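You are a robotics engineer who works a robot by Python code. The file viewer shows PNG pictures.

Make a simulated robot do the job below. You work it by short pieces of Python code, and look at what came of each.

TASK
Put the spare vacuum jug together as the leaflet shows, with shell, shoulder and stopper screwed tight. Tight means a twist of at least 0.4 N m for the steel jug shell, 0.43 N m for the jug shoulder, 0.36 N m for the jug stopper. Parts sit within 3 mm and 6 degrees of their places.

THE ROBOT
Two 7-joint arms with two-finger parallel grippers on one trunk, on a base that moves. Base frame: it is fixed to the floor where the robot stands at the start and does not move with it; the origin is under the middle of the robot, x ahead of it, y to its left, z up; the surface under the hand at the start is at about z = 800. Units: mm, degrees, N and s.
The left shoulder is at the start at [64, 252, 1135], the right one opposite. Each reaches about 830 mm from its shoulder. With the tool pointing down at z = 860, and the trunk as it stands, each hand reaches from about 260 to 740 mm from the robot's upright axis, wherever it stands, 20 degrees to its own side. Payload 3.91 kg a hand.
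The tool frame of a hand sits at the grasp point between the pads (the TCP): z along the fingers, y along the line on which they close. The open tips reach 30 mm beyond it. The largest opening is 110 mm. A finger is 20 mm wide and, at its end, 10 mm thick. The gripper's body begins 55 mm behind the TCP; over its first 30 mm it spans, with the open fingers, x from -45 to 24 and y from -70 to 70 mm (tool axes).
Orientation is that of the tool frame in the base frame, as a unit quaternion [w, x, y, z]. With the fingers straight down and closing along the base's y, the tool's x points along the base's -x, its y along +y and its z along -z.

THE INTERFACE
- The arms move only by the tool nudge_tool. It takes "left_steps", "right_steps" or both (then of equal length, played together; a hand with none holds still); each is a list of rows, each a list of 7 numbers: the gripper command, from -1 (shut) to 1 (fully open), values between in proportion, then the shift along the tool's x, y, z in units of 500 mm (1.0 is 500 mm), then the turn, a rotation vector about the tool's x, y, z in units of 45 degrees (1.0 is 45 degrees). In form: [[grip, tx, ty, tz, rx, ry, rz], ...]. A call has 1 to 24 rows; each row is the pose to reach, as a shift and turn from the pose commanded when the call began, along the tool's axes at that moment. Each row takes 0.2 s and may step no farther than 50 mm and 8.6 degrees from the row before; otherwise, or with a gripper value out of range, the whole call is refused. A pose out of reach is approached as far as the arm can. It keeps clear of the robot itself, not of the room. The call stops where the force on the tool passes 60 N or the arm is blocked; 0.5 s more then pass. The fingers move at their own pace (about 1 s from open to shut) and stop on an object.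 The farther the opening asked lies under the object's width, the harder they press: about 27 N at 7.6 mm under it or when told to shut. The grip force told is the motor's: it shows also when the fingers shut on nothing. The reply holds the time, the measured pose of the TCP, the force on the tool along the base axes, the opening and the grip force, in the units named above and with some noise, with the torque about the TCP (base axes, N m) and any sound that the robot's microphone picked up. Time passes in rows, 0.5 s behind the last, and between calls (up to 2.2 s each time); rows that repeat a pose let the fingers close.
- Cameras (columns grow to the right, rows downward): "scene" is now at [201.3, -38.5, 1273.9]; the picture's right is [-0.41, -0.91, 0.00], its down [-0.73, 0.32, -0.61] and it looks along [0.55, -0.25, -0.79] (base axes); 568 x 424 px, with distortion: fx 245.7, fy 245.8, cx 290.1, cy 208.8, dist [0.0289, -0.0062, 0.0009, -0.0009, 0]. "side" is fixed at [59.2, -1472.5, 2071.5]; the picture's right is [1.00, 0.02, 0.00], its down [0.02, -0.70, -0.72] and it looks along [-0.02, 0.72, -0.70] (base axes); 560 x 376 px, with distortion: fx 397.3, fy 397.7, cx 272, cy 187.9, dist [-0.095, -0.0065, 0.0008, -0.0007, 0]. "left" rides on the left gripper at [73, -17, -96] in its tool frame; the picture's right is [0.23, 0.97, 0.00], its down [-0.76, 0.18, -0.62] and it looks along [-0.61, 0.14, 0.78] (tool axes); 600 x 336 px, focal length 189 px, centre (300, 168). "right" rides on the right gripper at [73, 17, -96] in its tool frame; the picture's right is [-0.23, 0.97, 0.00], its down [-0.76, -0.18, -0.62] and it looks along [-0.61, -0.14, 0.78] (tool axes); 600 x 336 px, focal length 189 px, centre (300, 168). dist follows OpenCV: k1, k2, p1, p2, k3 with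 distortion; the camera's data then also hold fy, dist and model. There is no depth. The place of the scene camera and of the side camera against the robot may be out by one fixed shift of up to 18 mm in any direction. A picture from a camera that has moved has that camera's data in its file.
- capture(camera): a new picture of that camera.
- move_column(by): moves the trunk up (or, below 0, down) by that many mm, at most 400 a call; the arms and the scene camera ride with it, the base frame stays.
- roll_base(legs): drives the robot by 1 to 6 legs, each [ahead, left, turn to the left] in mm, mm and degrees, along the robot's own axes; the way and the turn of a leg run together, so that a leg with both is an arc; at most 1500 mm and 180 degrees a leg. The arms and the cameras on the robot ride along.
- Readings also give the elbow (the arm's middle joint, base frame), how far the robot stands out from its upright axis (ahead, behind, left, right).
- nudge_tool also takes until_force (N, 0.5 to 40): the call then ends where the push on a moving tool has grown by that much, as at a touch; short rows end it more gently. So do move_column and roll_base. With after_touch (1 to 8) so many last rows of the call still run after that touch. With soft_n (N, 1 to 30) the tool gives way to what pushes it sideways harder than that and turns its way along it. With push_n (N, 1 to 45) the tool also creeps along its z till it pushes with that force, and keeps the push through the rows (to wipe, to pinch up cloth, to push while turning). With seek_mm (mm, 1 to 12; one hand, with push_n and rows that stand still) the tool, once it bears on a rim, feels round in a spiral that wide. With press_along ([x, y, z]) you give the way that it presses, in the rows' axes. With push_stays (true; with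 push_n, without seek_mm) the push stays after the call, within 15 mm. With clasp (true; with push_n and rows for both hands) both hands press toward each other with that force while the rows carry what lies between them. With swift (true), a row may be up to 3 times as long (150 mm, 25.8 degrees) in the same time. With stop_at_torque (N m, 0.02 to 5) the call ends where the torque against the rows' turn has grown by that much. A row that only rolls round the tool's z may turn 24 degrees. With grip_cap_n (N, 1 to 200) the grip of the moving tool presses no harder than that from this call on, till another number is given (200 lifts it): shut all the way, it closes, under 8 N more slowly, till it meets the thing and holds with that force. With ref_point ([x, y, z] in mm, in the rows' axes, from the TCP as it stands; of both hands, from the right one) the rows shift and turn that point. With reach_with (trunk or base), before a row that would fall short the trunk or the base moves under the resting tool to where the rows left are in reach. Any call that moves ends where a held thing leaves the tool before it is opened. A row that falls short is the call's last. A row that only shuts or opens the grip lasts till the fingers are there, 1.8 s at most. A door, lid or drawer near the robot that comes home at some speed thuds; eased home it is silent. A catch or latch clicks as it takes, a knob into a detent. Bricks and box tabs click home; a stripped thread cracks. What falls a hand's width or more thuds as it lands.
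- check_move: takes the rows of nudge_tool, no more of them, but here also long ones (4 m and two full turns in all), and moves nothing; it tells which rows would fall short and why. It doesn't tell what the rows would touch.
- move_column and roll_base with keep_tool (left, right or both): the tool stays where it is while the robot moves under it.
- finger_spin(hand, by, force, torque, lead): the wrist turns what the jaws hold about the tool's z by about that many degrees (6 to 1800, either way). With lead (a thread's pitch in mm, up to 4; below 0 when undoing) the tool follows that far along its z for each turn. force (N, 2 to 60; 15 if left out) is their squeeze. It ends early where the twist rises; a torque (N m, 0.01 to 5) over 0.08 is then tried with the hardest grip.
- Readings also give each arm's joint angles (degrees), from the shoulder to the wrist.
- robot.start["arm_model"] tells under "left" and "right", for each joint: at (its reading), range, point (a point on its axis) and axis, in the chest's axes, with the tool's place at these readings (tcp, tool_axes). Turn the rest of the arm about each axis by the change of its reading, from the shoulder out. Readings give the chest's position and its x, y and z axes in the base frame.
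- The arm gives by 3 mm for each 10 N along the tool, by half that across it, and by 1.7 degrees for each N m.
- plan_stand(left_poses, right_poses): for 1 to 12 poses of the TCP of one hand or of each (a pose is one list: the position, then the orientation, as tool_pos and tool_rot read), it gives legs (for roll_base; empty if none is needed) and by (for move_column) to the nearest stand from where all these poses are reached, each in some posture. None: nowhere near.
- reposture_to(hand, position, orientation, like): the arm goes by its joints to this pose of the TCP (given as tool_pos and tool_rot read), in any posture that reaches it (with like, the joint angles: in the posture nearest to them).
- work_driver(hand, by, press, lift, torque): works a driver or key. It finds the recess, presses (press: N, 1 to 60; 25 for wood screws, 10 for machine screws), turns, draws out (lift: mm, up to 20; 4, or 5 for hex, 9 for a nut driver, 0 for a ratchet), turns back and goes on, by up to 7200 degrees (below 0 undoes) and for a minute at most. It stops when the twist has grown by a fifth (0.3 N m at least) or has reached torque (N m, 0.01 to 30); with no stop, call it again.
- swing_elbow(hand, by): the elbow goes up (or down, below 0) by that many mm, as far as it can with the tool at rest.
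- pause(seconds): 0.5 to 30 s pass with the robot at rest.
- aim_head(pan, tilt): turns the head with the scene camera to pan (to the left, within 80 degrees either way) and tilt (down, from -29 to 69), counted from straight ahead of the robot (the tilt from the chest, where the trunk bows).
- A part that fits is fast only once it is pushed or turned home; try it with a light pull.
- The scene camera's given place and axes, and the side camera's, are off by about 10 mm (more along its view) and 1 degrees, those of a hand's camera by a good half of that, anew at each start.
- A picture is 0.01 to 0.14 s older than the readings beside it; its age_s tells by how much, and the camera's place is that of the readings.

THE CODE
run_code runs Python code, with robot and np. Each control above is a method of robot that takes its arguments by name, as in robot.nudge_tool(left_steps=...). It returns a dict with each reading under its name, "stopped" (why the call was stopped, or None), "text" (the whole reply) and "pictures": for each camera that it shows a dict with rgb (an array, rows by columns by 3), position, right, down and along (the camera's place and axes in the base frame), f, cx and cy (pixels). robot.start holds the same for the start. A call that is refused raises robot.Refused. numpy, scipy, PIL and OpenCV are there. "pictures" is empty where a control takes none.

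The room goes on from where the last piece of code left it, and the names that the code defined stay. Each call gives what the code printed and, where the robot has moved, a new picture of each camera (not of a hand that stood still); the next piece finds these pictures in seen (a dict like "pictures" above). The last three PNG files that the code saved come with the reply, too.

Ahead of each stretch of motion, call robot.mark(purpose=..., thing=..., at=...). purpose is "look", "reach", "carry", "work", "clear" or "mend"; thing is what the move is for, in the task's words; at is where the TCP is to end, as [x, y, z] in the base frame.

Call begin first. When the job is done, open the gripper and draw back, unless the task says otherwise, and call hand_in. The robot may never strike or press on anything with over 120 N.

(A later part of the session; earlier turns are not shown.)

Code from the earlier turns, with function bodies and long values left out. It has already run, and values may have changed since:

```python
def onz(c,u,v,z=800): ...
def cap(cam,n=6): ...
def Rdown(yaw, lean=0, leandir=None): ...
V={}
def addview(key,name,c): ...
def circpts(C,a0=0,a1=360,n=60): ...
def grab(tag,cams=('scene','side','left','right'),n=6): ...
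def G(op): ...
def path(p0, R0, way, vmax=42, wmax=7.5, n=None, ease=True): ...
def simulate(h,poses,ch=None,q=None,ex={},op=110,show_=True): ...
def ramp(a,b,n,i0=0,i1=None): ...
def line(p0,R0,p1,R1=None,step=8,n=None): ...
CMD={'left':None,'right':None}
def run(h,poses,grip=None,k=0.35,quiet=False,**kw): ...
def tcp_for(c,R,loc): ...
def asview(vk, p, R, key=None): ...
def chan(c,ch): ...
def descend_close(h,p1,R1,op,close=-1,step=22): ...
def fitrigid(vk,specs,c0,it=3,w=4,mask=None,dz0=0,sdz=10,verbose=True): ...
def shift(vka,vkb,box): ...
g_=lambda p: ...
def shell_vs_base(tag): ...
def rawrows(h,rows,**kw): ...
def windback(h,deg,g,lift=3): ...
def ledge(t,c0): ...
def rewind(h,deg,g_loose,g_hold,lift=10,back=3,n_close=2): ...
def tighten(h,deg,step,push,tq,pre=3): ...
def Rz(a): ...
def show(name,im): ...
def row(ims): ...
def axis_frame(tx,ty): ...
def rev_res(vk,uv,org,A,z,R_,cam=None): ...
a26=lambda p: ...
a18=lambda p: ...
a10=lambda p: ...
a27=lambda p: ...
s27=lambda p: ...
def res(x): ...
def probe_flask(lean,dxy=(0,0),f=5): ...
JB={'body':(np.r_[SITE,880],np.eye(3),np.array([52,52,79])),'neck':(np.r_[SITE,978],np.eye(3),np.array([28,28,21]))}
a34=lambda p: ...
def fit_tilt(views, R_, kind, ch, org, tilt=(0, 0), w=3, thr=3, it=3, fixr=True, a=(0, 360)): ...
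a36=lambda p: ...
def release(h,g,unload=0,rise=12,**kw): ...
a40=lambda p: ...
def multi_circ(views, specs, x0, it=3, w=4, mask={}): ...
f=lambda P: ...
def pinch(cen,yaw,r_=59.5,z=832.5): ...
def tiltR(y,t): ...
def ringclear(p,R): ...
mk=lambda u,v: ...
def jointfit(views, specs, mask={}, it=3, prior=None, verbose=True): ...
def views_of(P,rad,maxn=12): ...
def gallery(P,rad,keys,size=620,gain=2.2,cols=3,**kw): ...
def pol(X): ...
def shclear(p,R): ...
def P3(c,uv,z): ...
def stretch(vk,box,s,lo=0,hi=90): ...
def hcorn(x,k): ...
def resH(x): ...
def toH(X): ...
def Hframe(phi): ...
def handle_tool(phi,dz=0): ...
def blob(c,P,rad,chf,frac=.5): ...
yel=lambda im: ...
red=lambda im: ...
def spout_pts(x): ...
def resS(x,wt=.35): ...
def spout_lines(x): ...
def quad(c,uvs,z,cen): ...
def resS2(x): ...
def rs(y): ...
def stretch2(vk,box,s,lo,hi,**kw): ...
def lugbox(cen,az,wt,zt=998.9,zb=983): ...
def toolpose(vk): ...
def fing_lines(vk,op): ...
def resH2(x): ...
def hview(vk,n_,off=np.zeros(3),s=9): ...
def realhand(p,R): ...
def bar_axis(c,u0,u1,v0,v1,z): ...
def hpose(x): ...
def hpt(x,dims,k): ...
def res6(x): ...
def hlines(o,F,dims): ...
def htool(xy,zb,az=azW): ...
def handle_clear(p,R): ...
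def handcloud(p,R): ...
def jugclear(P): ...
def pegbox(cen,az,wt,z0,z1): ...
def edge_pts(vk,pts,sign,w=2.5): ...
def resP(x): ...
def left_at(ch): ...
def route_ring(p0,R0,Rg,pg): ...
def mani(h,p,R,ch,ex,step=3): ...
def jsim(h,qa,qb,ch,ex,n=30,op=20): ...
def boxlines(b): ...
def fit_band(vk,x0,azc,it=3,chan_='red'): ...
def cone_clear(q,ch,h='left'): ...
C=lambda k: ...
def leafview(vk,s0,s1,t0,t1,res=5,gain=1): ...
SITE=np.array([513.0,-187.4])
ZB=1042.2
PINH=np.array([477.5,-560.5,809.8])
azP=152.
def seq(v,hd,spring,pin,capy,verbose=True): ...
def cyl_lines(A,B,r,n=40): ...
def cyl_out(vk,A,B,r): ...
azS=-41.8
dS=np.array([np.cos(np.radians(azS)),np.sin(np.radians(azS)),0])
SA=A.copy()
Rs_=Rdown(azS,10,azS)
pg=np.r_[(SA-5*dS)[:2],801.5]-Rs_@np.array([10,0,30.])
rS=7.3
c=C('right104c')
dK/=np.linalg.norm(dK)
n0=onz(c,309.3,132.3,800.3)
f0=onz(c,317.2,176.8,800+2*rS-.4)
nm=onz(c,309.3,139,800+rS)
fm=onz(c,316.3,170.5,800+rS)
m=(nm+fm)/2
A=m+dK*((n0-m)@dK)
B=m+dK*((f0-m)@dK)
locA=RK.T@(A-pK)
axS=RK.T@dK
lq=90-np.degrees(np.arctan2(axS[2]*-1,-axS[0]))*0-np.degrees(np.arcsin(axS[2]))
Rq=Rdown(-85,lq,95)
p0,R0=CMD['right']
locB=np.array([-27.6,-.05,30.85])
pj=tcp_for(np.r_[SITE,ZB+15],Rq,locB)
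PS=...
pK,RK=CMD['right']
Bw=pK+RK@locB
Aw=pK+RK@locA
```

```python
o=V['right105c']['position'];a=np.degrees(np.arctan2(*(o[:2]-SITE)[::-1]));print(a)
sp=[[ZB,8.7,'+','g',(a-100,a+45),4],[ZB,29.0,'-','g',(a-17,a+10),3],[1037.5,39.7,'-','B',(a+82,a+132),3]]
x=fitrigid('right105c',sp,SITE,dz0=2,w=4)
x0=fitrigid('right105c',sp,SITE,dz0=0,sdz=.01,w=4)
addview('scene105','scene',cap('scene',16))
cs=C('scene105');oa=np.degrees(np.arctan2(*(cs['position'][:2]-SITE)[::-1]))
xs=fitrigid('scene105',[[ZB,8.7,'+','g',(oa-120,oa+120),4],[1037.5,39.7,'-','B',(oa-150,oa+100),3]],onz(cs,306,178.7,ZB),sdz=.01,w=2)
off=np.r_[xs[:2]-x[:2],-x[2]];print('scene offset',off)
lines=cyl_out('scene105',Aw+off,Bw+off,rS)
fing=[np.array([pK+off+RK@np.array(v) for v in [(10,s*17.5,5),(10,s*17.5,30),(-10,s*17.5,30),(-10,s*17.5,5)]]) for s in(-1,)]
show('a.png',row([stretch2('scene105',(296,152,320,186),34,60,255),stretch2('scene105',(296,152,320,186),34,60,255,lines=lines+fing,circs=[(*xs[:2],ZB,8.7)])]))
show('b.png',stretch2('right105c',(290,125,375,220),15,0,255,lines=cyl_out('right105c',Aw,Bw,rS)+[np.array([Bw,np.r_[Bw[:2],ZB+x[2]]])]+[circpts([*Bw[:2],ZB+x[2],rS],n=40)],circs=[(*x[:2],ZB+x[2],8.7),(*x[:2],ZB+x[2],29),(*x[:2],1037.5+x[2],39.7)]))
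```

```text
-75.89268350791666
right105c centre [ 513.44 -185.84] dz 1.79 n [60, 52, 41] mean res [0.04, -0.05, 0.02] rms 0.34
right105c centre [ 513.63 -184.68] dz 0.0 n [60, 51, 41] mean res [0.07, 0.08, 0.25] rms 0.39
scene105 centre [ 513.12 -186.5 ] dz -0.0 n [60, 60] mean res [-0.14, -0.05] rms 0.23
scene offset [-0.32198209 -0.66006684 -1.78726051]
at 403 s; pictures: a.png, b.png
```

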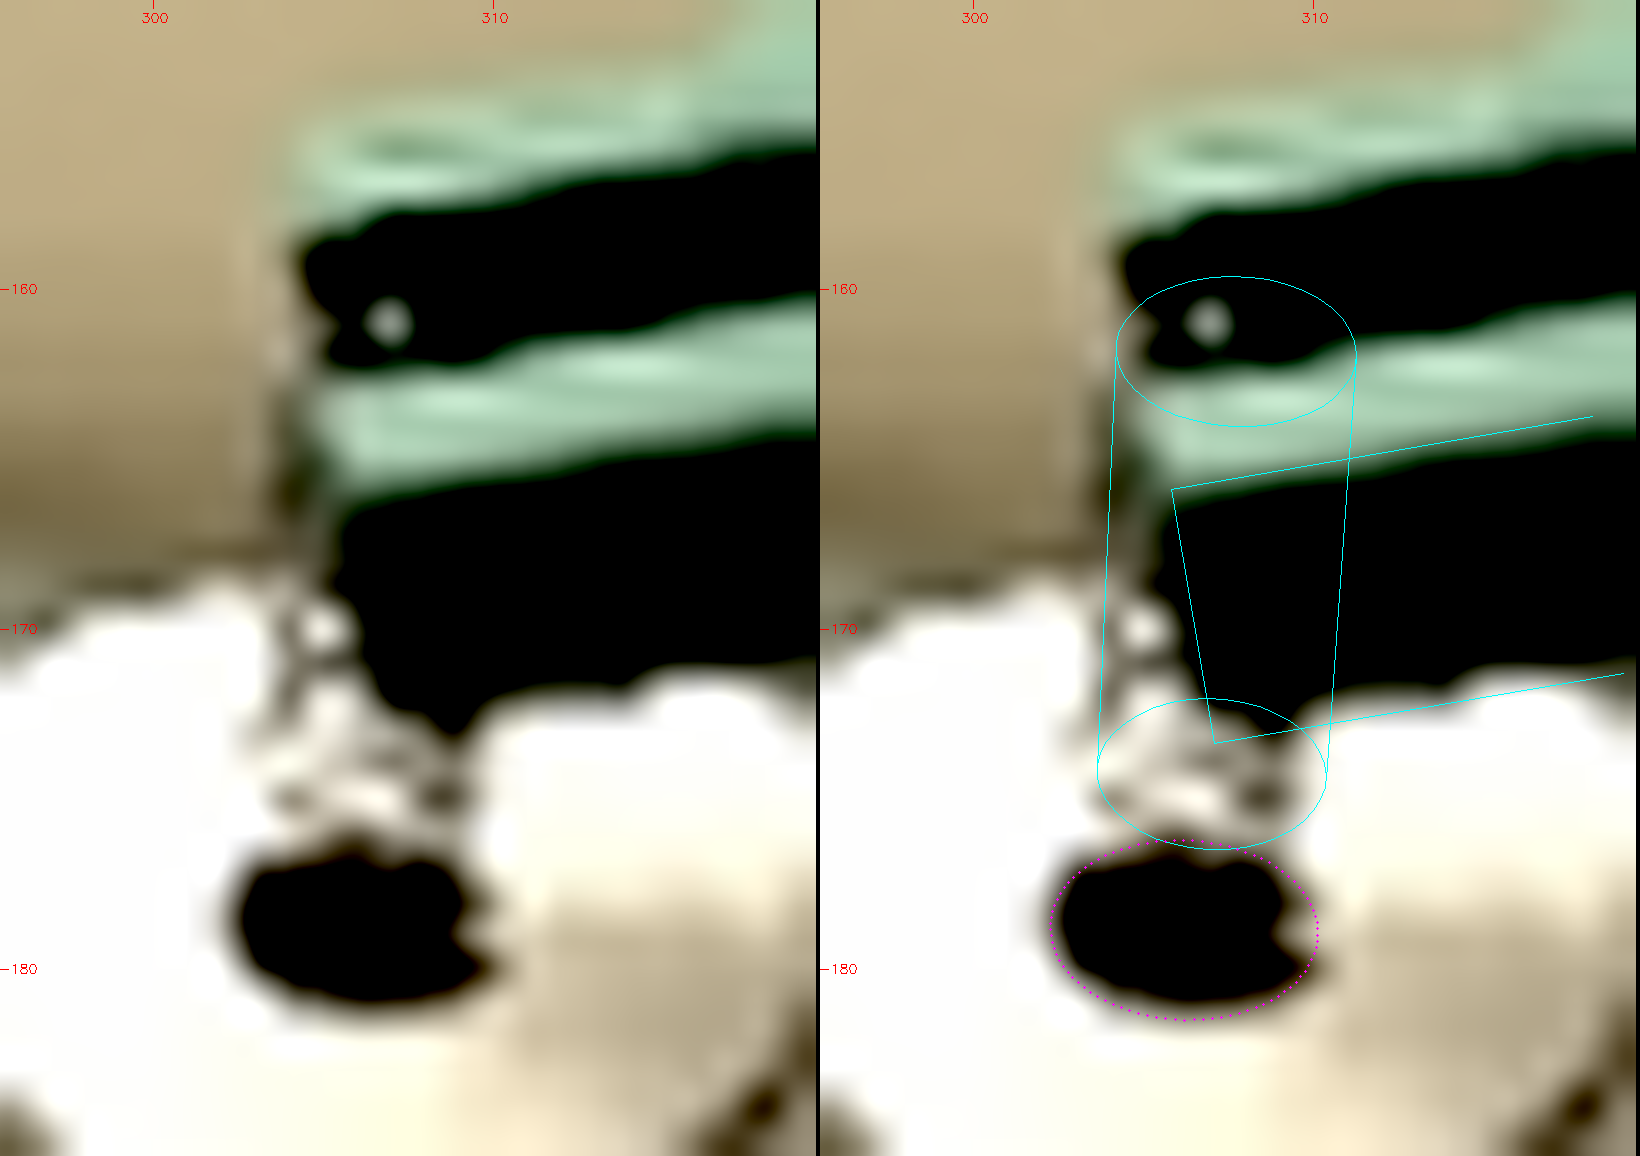

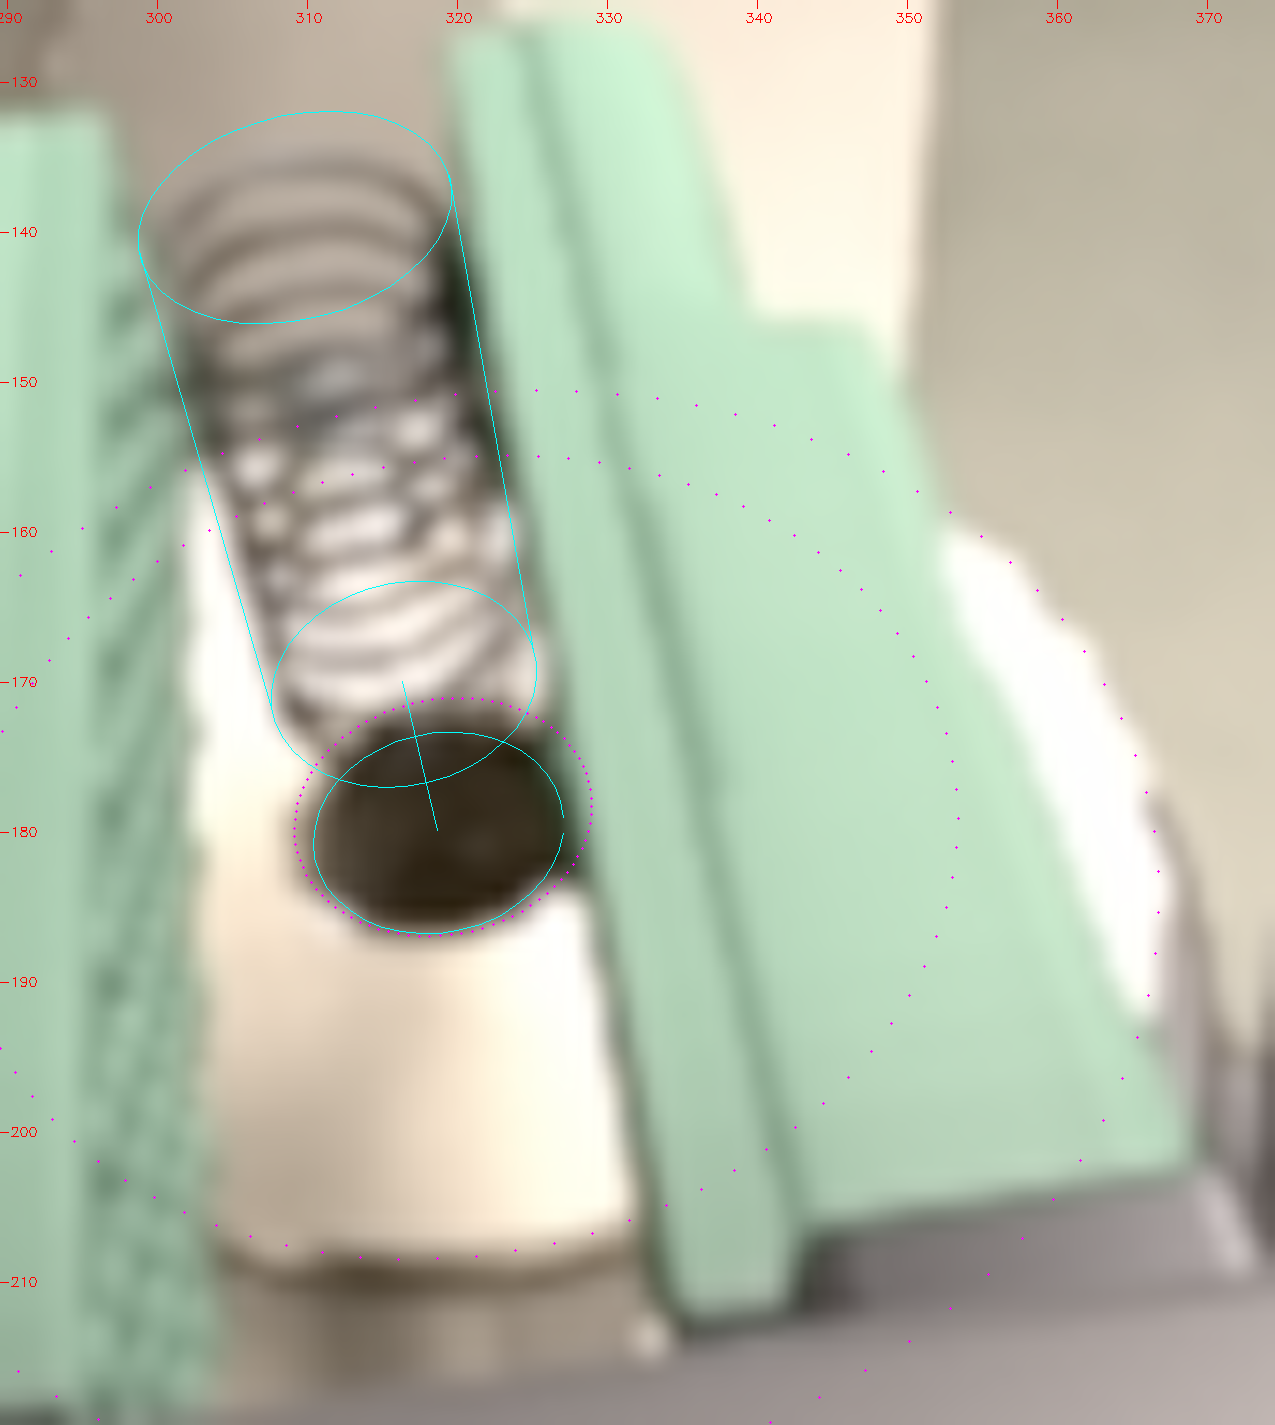

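```python
p0,R0=CMD['right'];p1=p0+[.3,.35,0]
P=line(p0,R0,p1+[0,0,-9],Rq,n=2)+line(p1+[0,0,-9],Rq,p1+[0,0,-19],step=2)+line(p1+[0,0,-19],Rq,p1+[0,0,-30],step=3.7)
r=run('right',P,until_force=3.2)
grab('106',('right','scene'));asview('right106',*CMD['right'],key='right106c')
pK,RK=CMD['right'];Bw=pK+RK@locB;Aw=pK+RK@locA;print(Bw.round(2))
show('a.png',row([stretch2('right106c',(270,120,380,215),10,0,255,circs=[(*SITE,ZB,8.6),(*SITE,1037.5,39.7)]),stretch2('scene106',(285,155,330,200),18,0,255)]))
```

```text
t 405.1 right tcp [ 515.2 -211.9 1071.3] err [-0.6  0.3 11.3] [-0.1  0.1 -0.1] rd-cam [ 0.8 -0.3  3.2]
  F [0.7, -1.8, 0.2] T [-0.03, 0.01, 0.01] open 14.9 grip 26.9 q [2, 40, 20, 112, 110, -66, 122] elbow [290, -557, 1003]
  | right joints allow a turn about the tool's z of: [90.0, -290.0]
  | stopped in row 8 (right hand): the force on the tool changed by as much as was asked; the commanded pose now lies on the row's line, as far along as the tool got
[ 513.46 -186.7  1038.81]
at 405 s; pictures: scene, right, side, a.png
```

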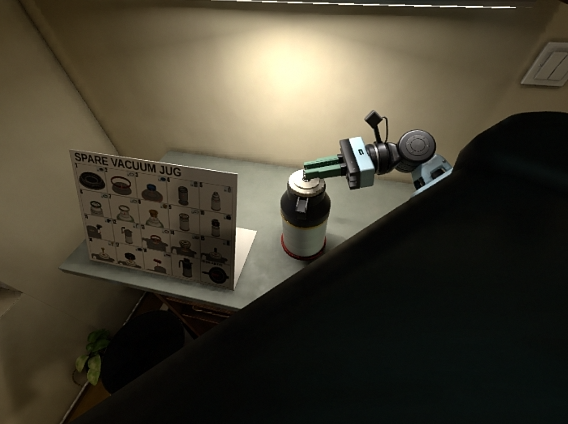

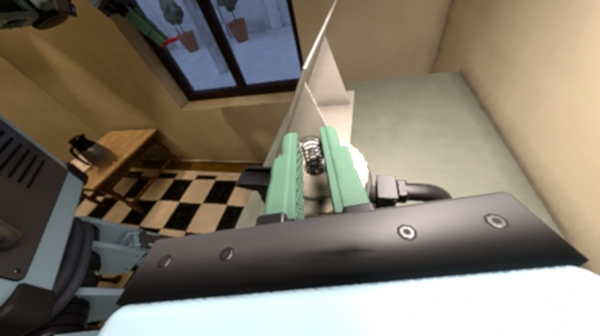

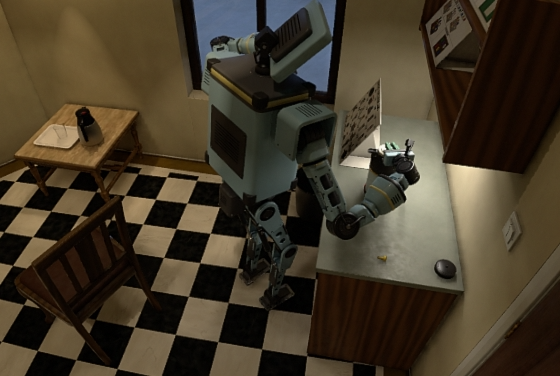

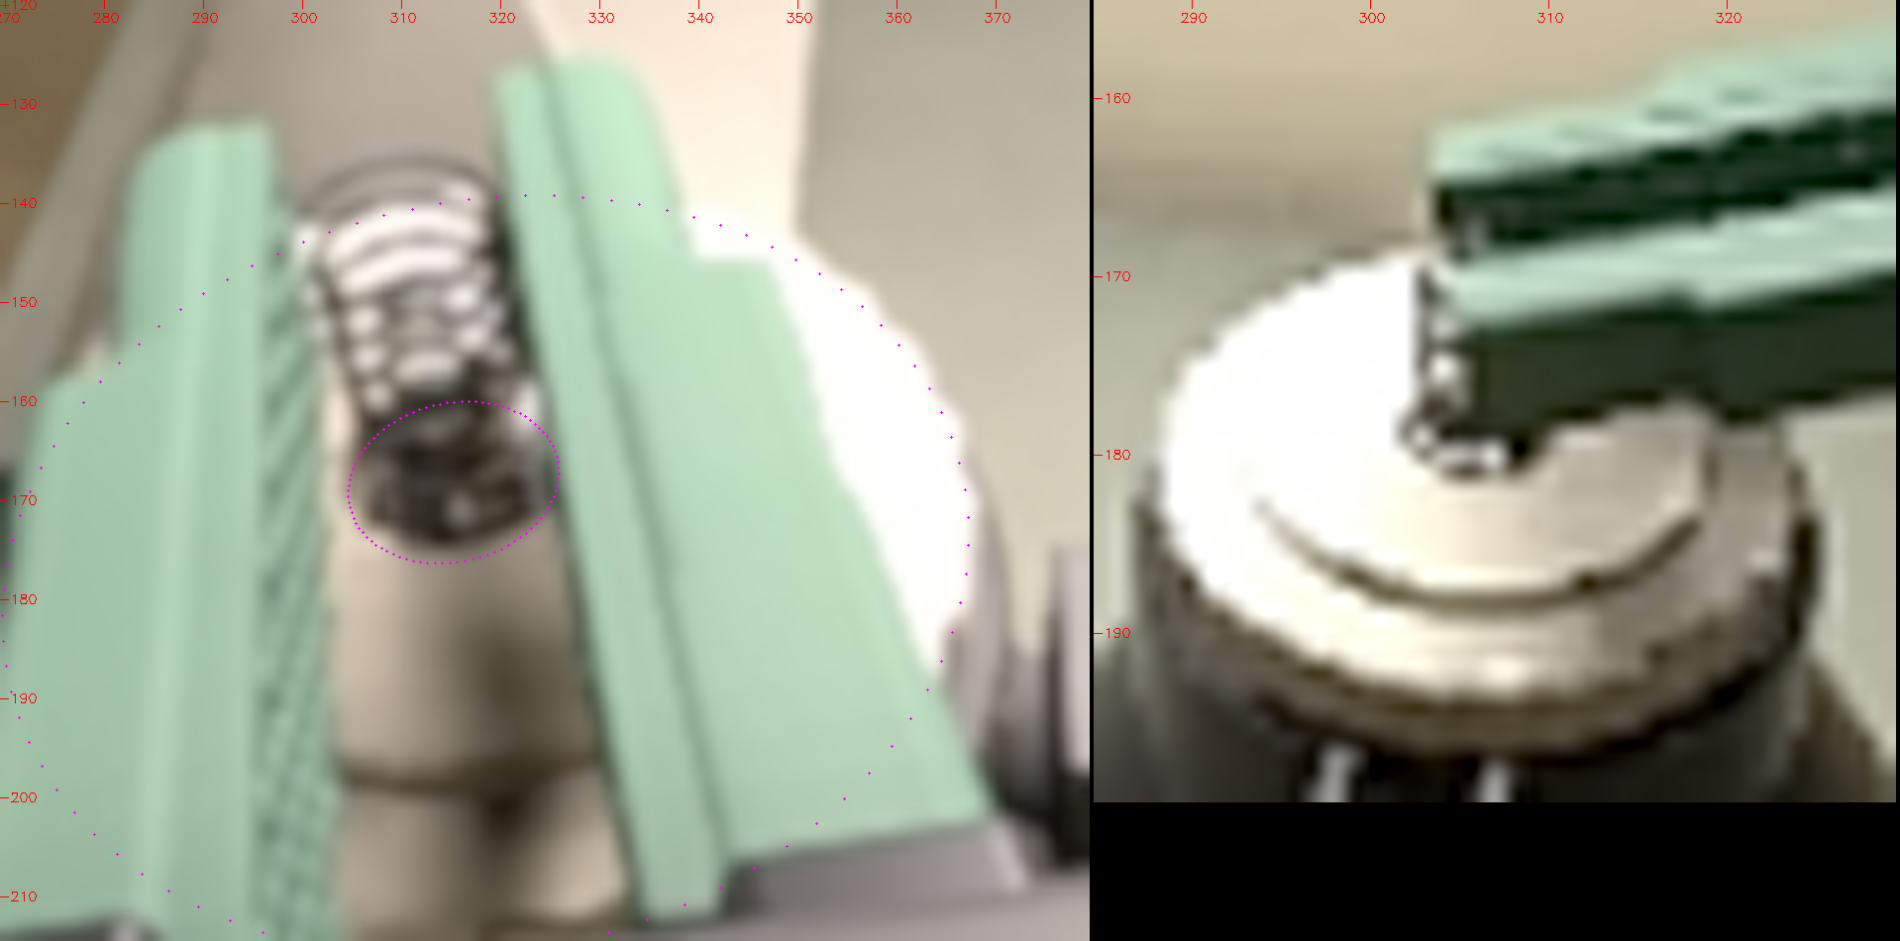

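```python
sp=[[ZB,8.7,'+','g',(a-90,a+40),2],[ZB,29.0,'-','g',(a-15,a+10),2],[1037.5,39.7,'-','B',(a+75,a+150),3]]
x6=fitrigid('right106c',sp,SITE,dz0=1,w=3)
x60=fitrigid('right106c',sp,SITE,dz0=0,sdz=.01,w=3)
print('spring',Bw.round(2))
addview('scene106','scene',cap('scene',16))
print('finger shift',shift('scene105','scene106',(300,150,345,176)))
ga=chan(V['scene105'],'g');gb=chan(V['scene106'],'g')
for y in (170,171,172,173,174): print(y,ga[y,300:308].round().astype(int).tolist(),gb[y,300:308].round().astype(int).tolist())
for y in (177,178,179,180,181): print(y,ga[y,300:313].round().astype(int).tolist(),gb[y,300:313].round().astype(int).tolist())
show('a.png',row([stretch2('right106c',(295,128,335,185),19,0,200),stretch2('scene106',(296,160,320,186),36,0,255,circs=[(*xs[:2],ZB,8.7)])]))
show('b.png',row([stretch2('left90c',(288,116,318,145),30,40,200),stretch2('left96c',(284,129,316,158),30,40,220)]))
```

```text
right106c centre [ 513.38 -185.97] dz 0.3 n [59, 49, 45] mean res [0.21, -0.36, 0.1] rms 0.46
right106c centre [ 513.41 -185.74] dz 0.0 n [59, 49, 45] mean res [0.22, -0.32, 0.14] rms 0.45
spring [ 513.46 -186.7  1038.81]
finger shift None
170 [252, 255, 255, 251, 129, 233, 85, 25] [253, 255, 255, 100, 207, 193, 193, 188]
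171 [255, 254, 254, 254, 148, 111, 78, 22] [255, 255, 255, 70, 101, 179, 187, 185]
172 [255, 254, 254, 251, 124, 226, 176, 35] [255, 255, 255, 116, 130, 142, 153, 148]
173 [255, 254, 254, 200, 182, 235, 196, 162] [255, 255, 255, 104, 171, 114, 55, 51]
174 [255, 254, 254, 239, 249, 211, 179, 136] [255, 255, 255, 87, 82, 33, 20, 25]
177 [255, 255, 255, 116, 74, 48, 40, 67, 44, 117, 236, 249, 248] [254, 255, 242, 83, 48, 87, 26, 29, 29, 27, 26, 24, 20]
178 [255, 255, 195, 24, 14, 18, 18, 18, 6, 49, 152, 242, 222] [254, 255, 141, 65, 49, 30, 21, 26, 27, 24, 19, 21, 21]
179 [255, 255, 188, 21, 18, 25, 25, 23, 15, 84, 183, 210, 190] [253, 255, 118, 181, 43, 33, 30, 45, 11, 16, 66, 154, 175]
180 [255, 255, 254, 99, 20, 16, 14, 12, 8, 22, 102, 194, 194] [252, 252, 226, 109, 162, 159, 135, 195, 22, 31, 113, 159, 158]
181 [254, 254, 254, 253, 152, 109, 73, 74, 90, 132, 201, 201, 192] [252, 250, 250, 245, 153, 72, 69, 134, 78, 119, 175, 160, 156]
at 405 s; pictures: a.png, b.png
```

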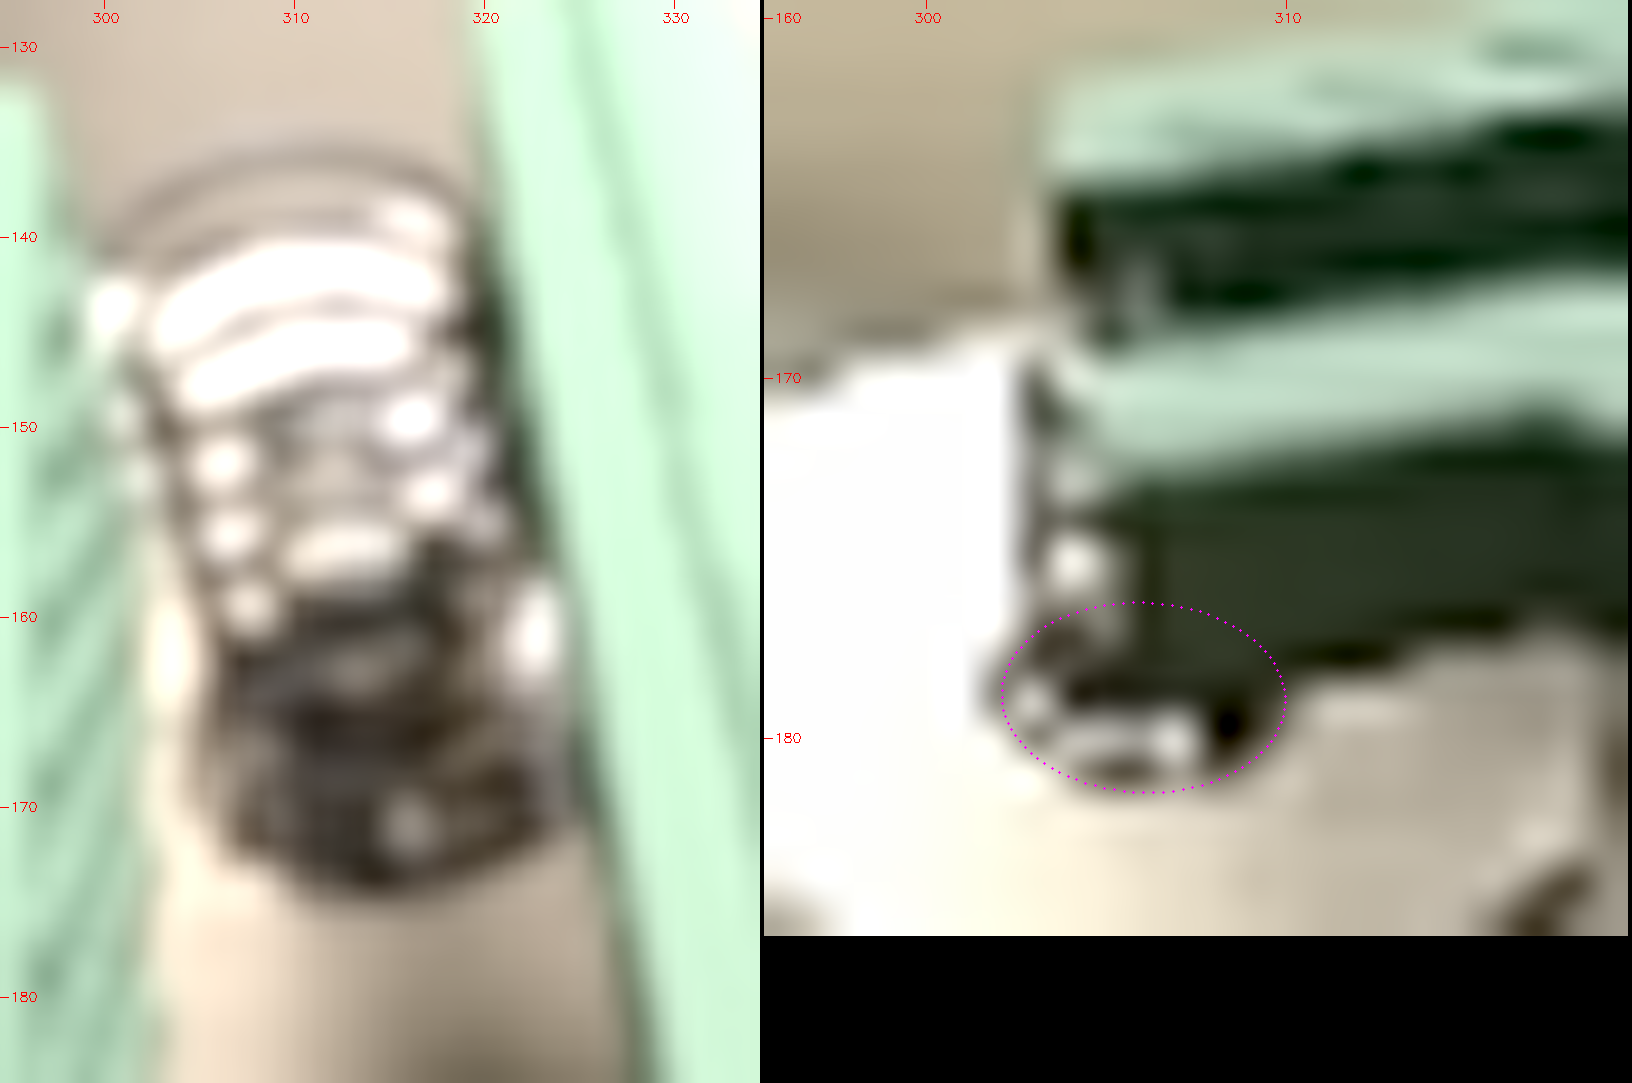

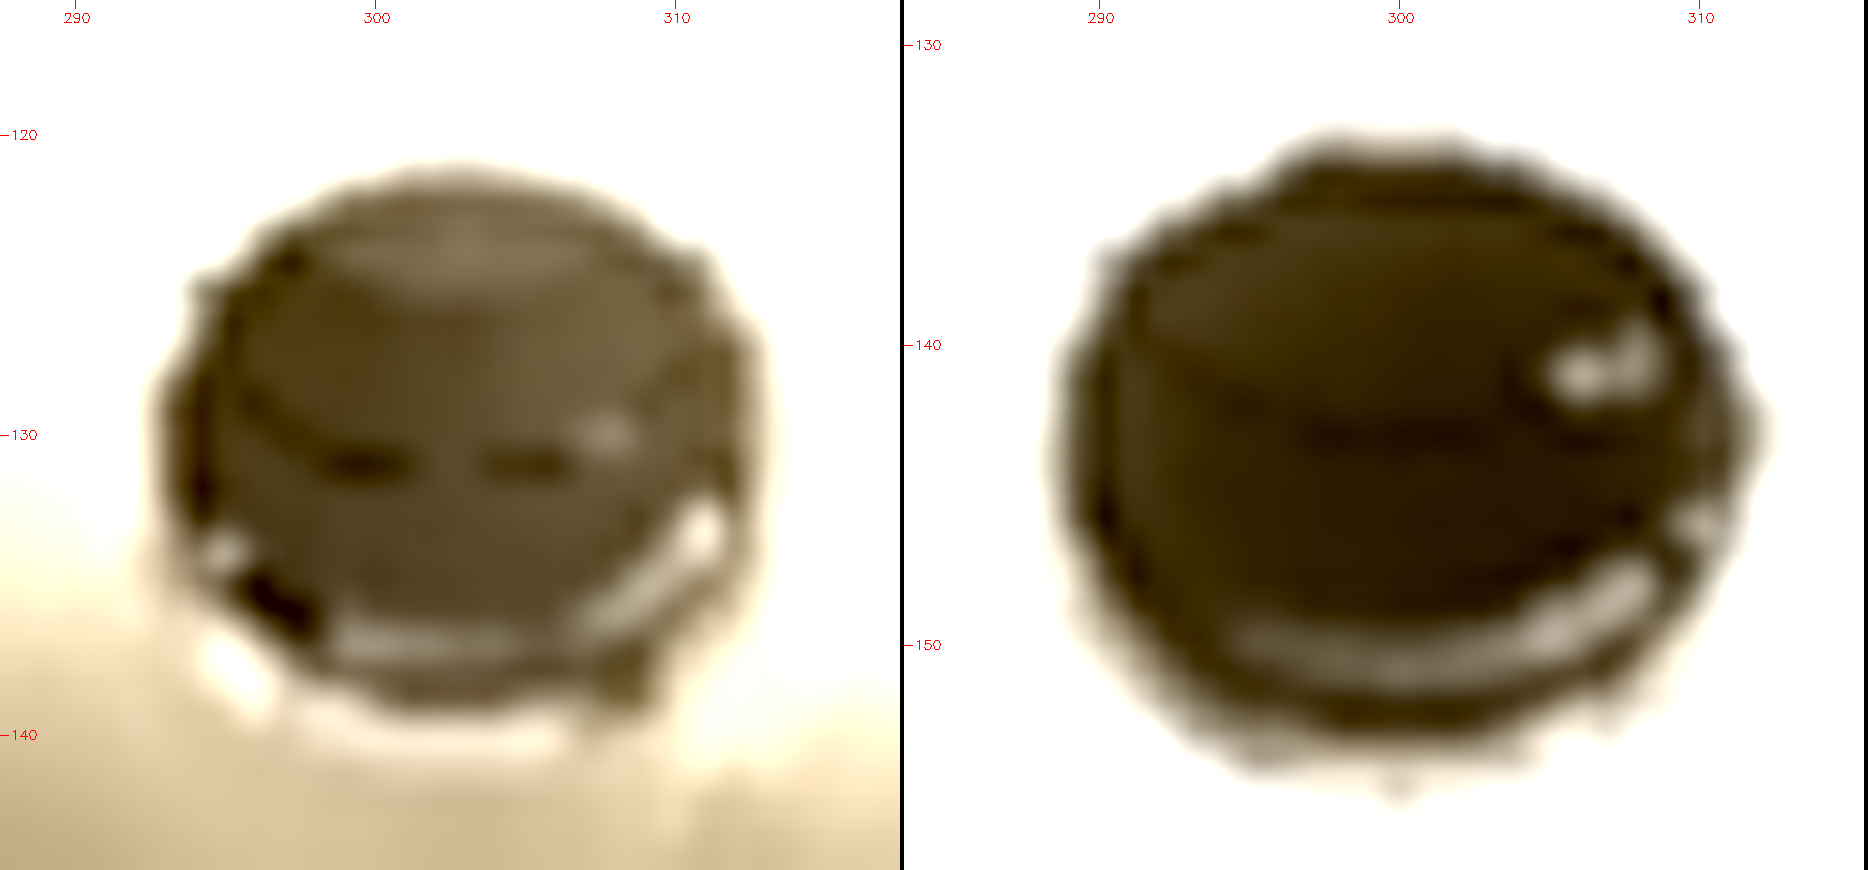

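```python
p0,R0=CMD['right'];p1=p0+[0,-1.0,0]
P=[(p1+[0,0,.3],Rq)]+line(p1,Rq,p1+[0,0,-12],step=2)
r=run('right',P,until_force=3.5)
grab('107',('right','scene'));asview('right107',*CMD['right'],key='right107c')
pK,RK=CMD['right'];Bw=pK+RK@locB;print(Bw.round(2))
show('a.png',row([stretch2('right107c',(270,120,380,215),10,0,255,circs=[(*SITE,ZB,8.6),(*SITE,1037.5,39.7)]),stretch2('scene107',(285,155,330,200),18,0,255)]))
```

```text
t 407.0 right tcp [ 514.9 -211.1 1060.8] err [-0.8  2.1  1.4] [ 0.   0.  -0.2] rd-cam [ 0.9 -0.1  0.1]
  F [0.7, 0.8, 0.0] T [-0.01, 0.02, 0.0] open 14.9 grip 26.6 q [2, 39, 19, 111, 110, -66, 120] elbow [283, -558, 1000]
  | right joints allow a turn about the tool's z of: [90.0, -290.0]
[ 513.19 -186.96 1027.31]
at 407 s; pictures: scene, right, side, a.png
```

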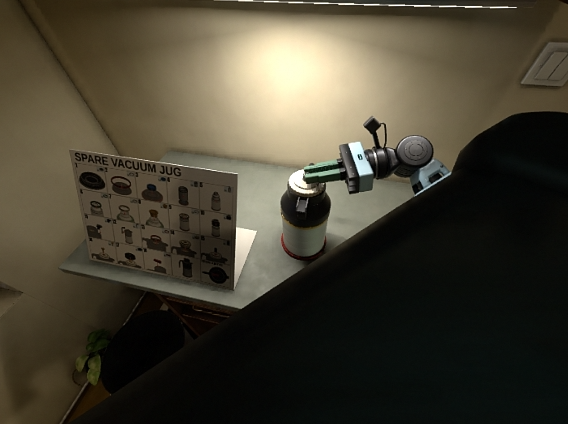

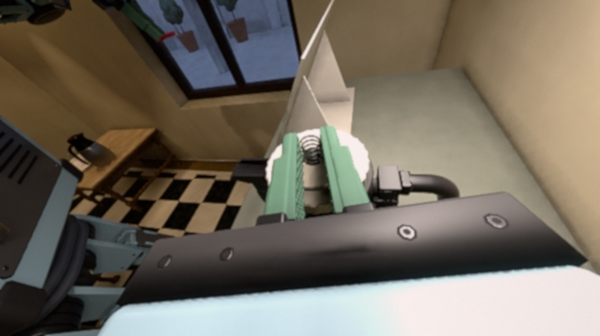

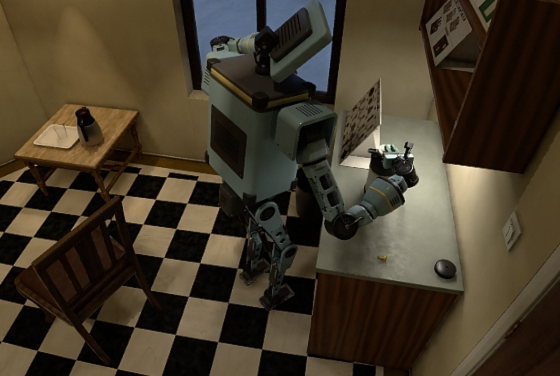

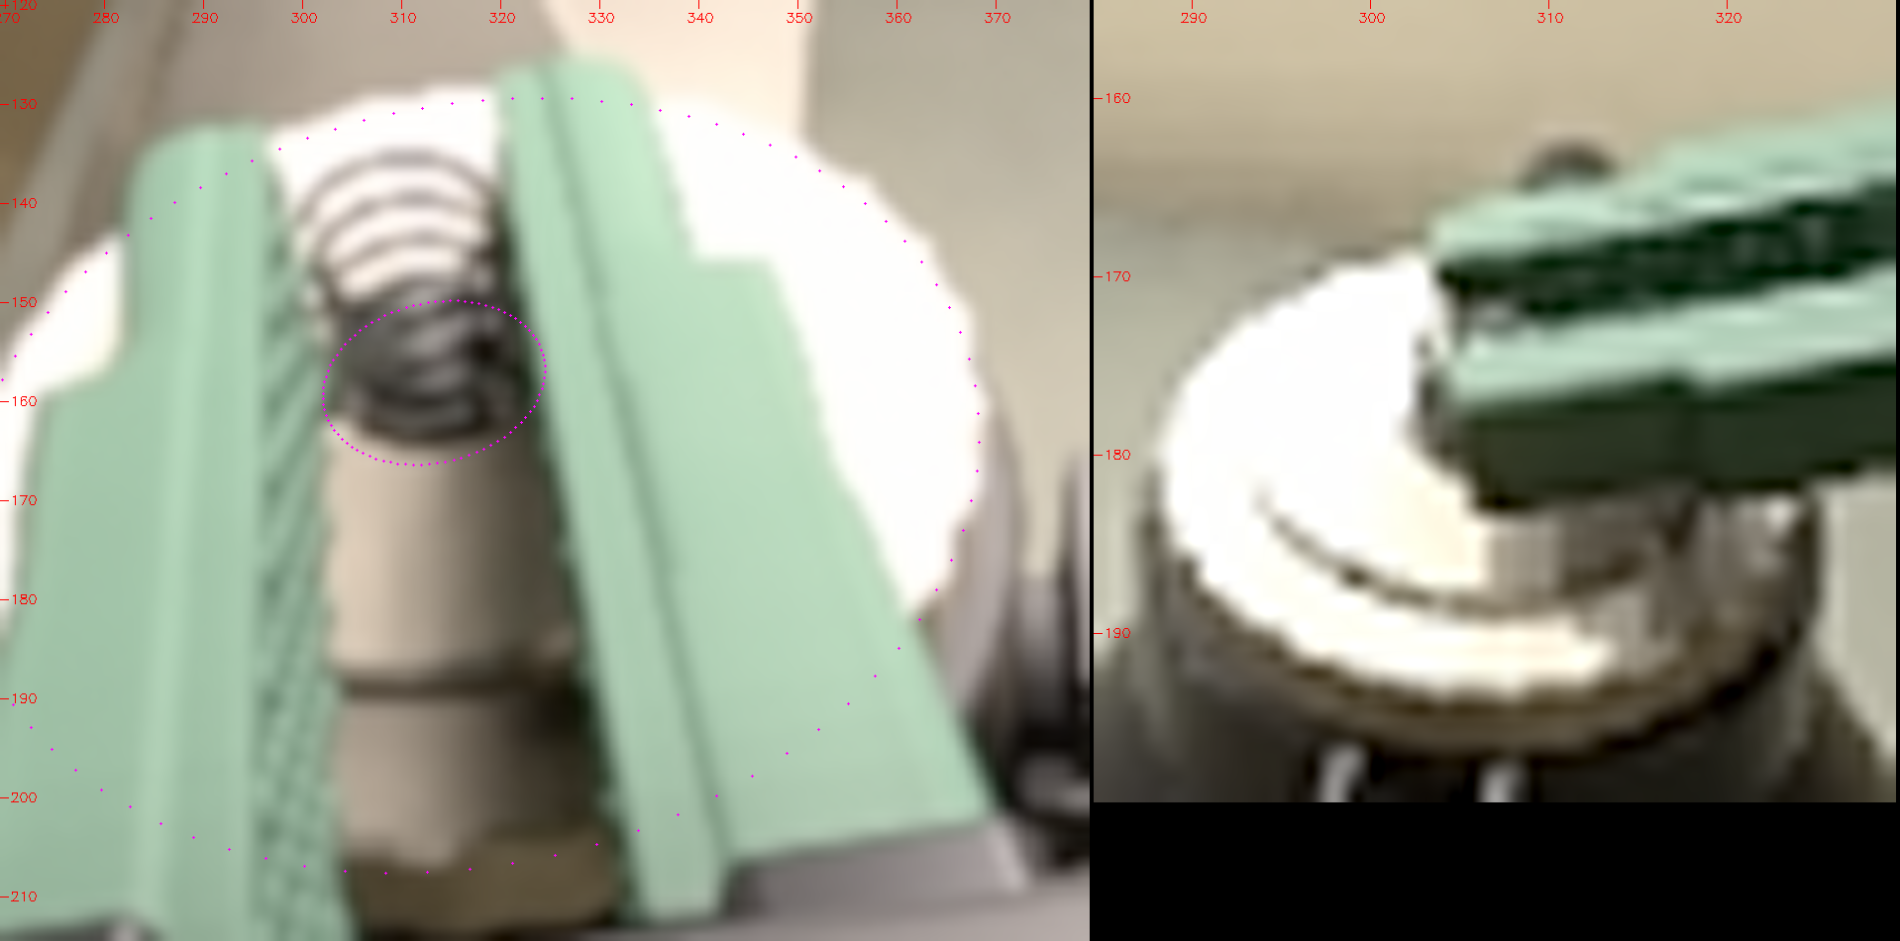

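```python
robot.mark(purpose='clear',thing='spring',at=CMD['right'][0].tolist())
p0,R0=CMD['right']
r=run('right',[(p0,R0)],G(26))
grab('108',('right','scene'));asview('right108',*CMD['right'],key='right108c')
show('a.png',row([stretch2('right108c',(270,120,380,215),10,0,255),stretch2('scene108',(285,155,330,200),18,0,255)]))
```

```text
t 407.5 right tcp [ 514.8 -211.1 1060.6] err [-0.7  1.4  0.7] [ 0.   0.  -0.2] rd-cam [ 0.9 -0.1  0.2]
  F [-0.6, -0.4, 0.0] T [-0.01, 0.01, 0.01] open 25.9 grip 0.1 q [2, 39, 19, 111, 110, -66, 120] elbow [283, -558, 1000]
  | right joints allow a turn about the tool's z of: [90.0, -290.0]
at 408 s; pictures: scene, right, side, a.png
```

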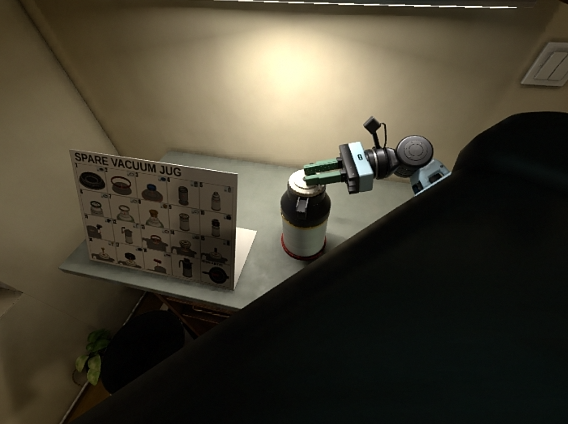

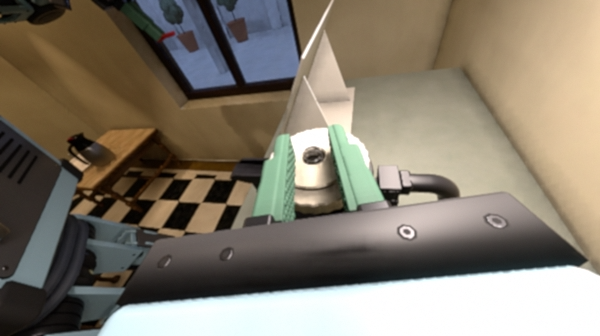

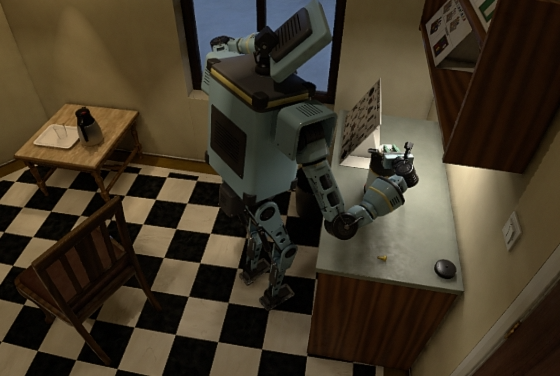

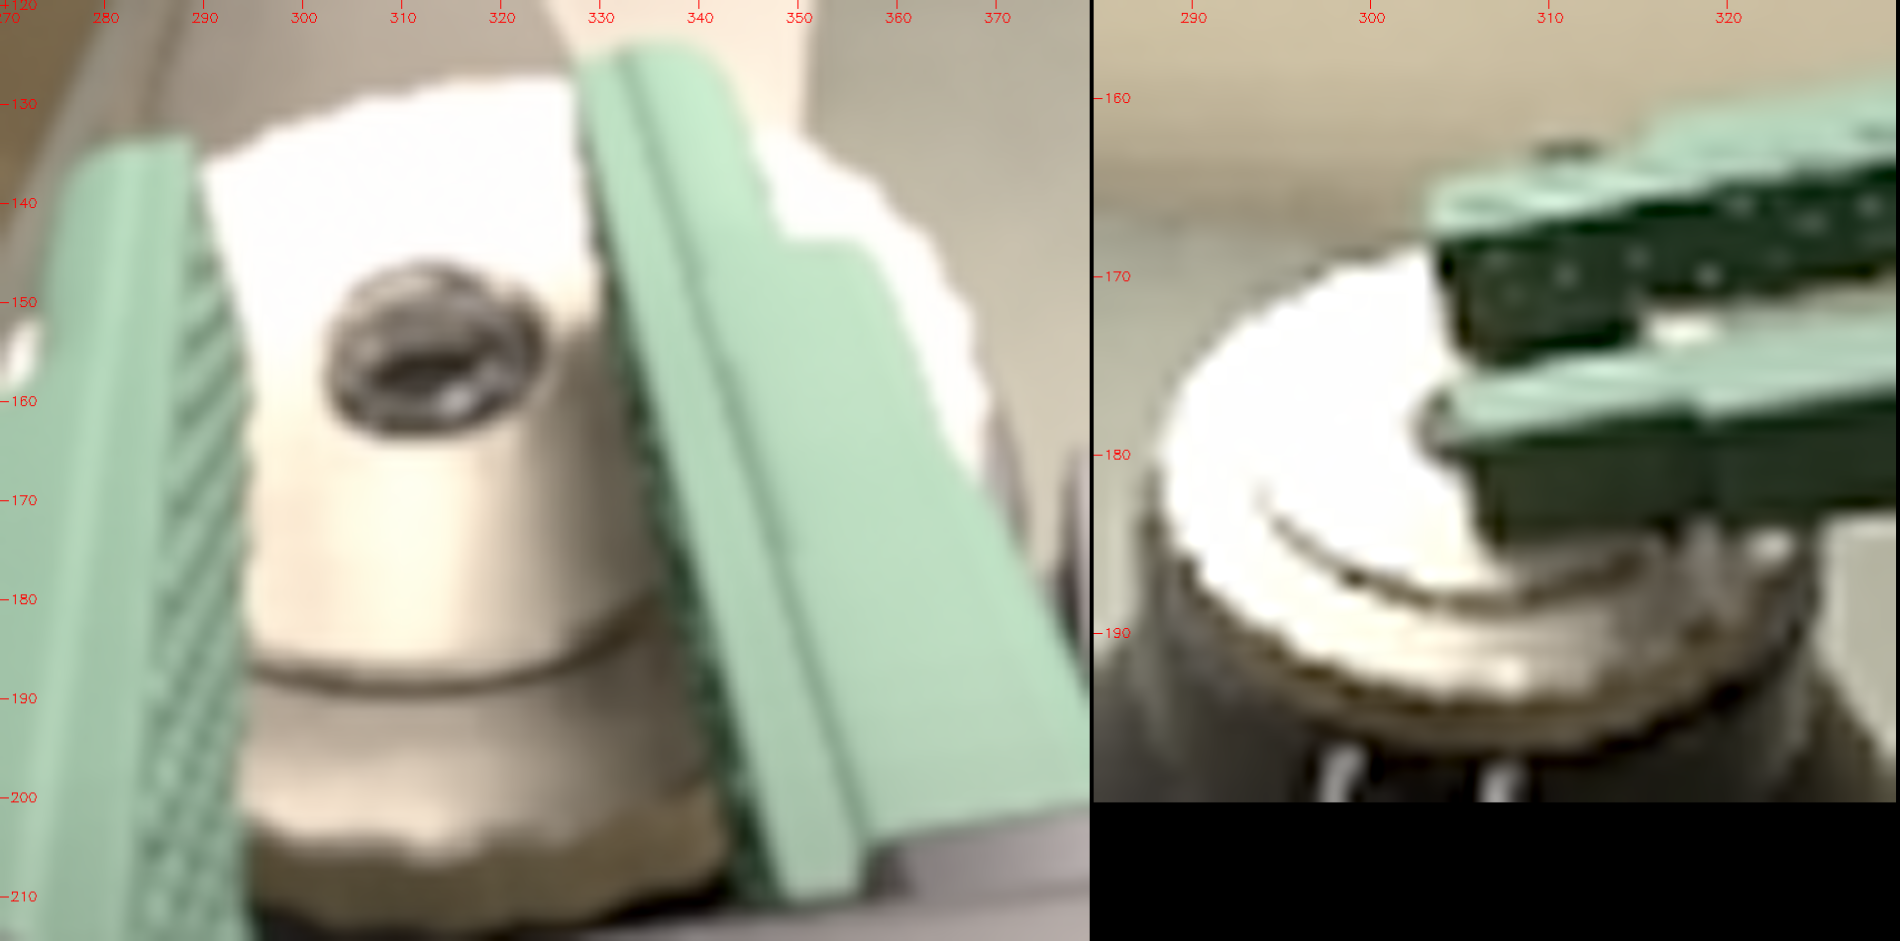

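```python
p0,R0=CMD['right'];Rp=Rdown(azP-180,33,azP)
ph=tcp_for(PINH+[0,0,26],Rp,np.array([0,0,26.]))-Rp[:,2]*8
PP=path(p0,R0,[(p0+[2,-22,12],R0),(p0+[4,-100,4],Rdown(-76,68,104)),(np.array([503,-470,950.]),Rdown(-45,42,138)),(ph,Rp)],vmax=40,wmax=8)
q=simulate('right',PP,ex=JB,op=30)
print([(p+R@np.array([-10,0,30.])).round().astype(int).tolist() for p,R in PP])
pg=tcp_for(PINH,Rp,np.array([0,0,26.]));q=simulate('right',line(ph,Rp,pg),q=q,ex=JB,op=30)
for aq in (75,85,95):
    Rq2=Rdown(aq,45,aq);pj=tcp_for(np.r_[SITE,ZB+44],Rq2,np.array([0,0,26.]))
    for mid in (Rdown(20,20,110),Rdown(30,40,110)):
        simulate('right',path(pg,Rp,[(pg+[0,0,30],Rp),(np.array([500,-420,1000.]),mid),(pj+[0,-50,8],Rdown(aq-8,44,aq+3)),(pj,Rq2)],vmax=40,wmax=8),q=q,ex=JB,op=20)
```

```text
rows 13 end q [ -21.   60.   25.   76.   87. -103.   39.] elbow [ 289. -649. 1105.] {'leaflet': (161, 0), 'cabinet': (117, 2), 'wall': (121, 9), 'counter': (34, 12), 'body': (82, 2), 'neck': (14, 0), 'handle': (39, 0), 'spout': (35, 0)}
[[515, -203, 1057], [514, -243, 1053], [514, -282, 1045], [511, -317, 1034], [508, -350, 1015], [503, -381, 990], [499, -412, 963], [495, -442, 937], [492, -473, 912], [490, -504, 887], [489, -533, 862], [487, -555, 843], [487, -565, 834]]
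rows 5 end q [ -17.   58.   20.   72.   85. -100.   37.] elbow [ 291. -641. 1091.] {'leaflet': (481, 0), 'cabinet': (208, 0), 'wall': (124, 0), 'counter': (1, 4), 'body': (267, 4), 'neck': (286, 4), 'handle': (306, 4), 'spout': (324, 0)}
rows 18 end q [ 10.  80.   1. 130.  82. -54.   3.] elbow [ 377. -625. 1197.] {'leaflet': (137, 17), 'cabinet': (57, 12), 'wall': (127, 0), 'counter': (24, 0), 'body': (106, 17), 'neck': (33, 17), 'handle': (60, 17), 'spout': (49, 17)}
rows 19 end q [ 12.  69.   5. 130.  79. -65.   0.] elbow [ 372. -608. 1138.] {'leaflet': (137, 18), 'cabinet': (55, 14), 'wall': (127, 0), 'counter': (24, 0), 'body': (106, 18), 'neck': (33, 18), 'handle': (60, 18), 'spout': (49, 18)}
rows 19 end q [ 15.  77.  -2. 125.  93. -58. -15.] elbow [ 380. -618. 1182.] {'leaflet': (140, 18), 'cabinet': (44, 14), 'wall': (127, 0), 'counter': (24, 0), 'body': (106, 18), 'neck': (33, 18), 'handle': (60, 18), 'spout': (49, 18)}
rows 19 end q [ 16.  66.   4. 125.  88. -69. -15.] elbow [ 375. -599. 1127.] {'leaflet': (140, 18), 'cabinet': (44, 15), 'wall': (127, 0), 'counter': (25, 0), 'body': (106, 18), 'neck': (33, 18), 'handle': (60, 18), 'spout': (49, 18)}
rows 20 end q [ 22.  74.  -7. 119. 101. -64. -29.] elbow [ 387. -606. 1169.] {'leaflet': (141, 19), 'cabinet': (32, 16), 'wall': (127, 0), 'counter': (24, 0), 'body': (106, 19), 'neck': (33, 19), 'handle': (60, 19), 'spout': (50, 19)}
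rows 20 end q [ 21.  64.   1. 119.  95. -74. -28.] elbow [ 383. -585. 1120.] {'leaflet': (141, 19), 'cabinet': (32, 16), 'wall': (127, 0), 'counter': (25, 0), 'body': (106, 19), 'neck': (33, 19), 'handle': (60, 19), 'spout': (50, 19)}
at 408 s; pictures: none, as the robot has not moved
```

```python
robot.mark(purpose='reach',thing='yellow pin',at=pg.tolist())
r=run('right',PP,ramp(G(26),G(34),len(PP),3,8))
grab('109',('right','scene'));asview('right109',*CMD['right'],key='right109c')
dP=np.array([np.cos(np.radians(azP)),np.sin(np.radians(azP)),0])
show('a.png',stretch2('right109c',(260,95,350,195),15,0,255))
show('b.png',stretch2('scene109',(285,160,330,200),22,0,255))
```

```text
t 410.6 right tcp [ 495.4 -570.2  863.7] err [ 1.6 -1.  -0.6] [0.1 0.3 0.3] rd-cam [0.8 0.4 1.1]
  F [-0.3, 0.5, 0.3] T [0.02, 0.0, -0.01] open 33.9 grip 0.0 q [-24, 65, 20, 74, 94, -97, 39] elbow [302, -656, 1128]
  | right joints allow a turn about the tool's z of: [130.0, -210.0]
at 411 s; pictures: scene, right, side, a.png, b.png
```

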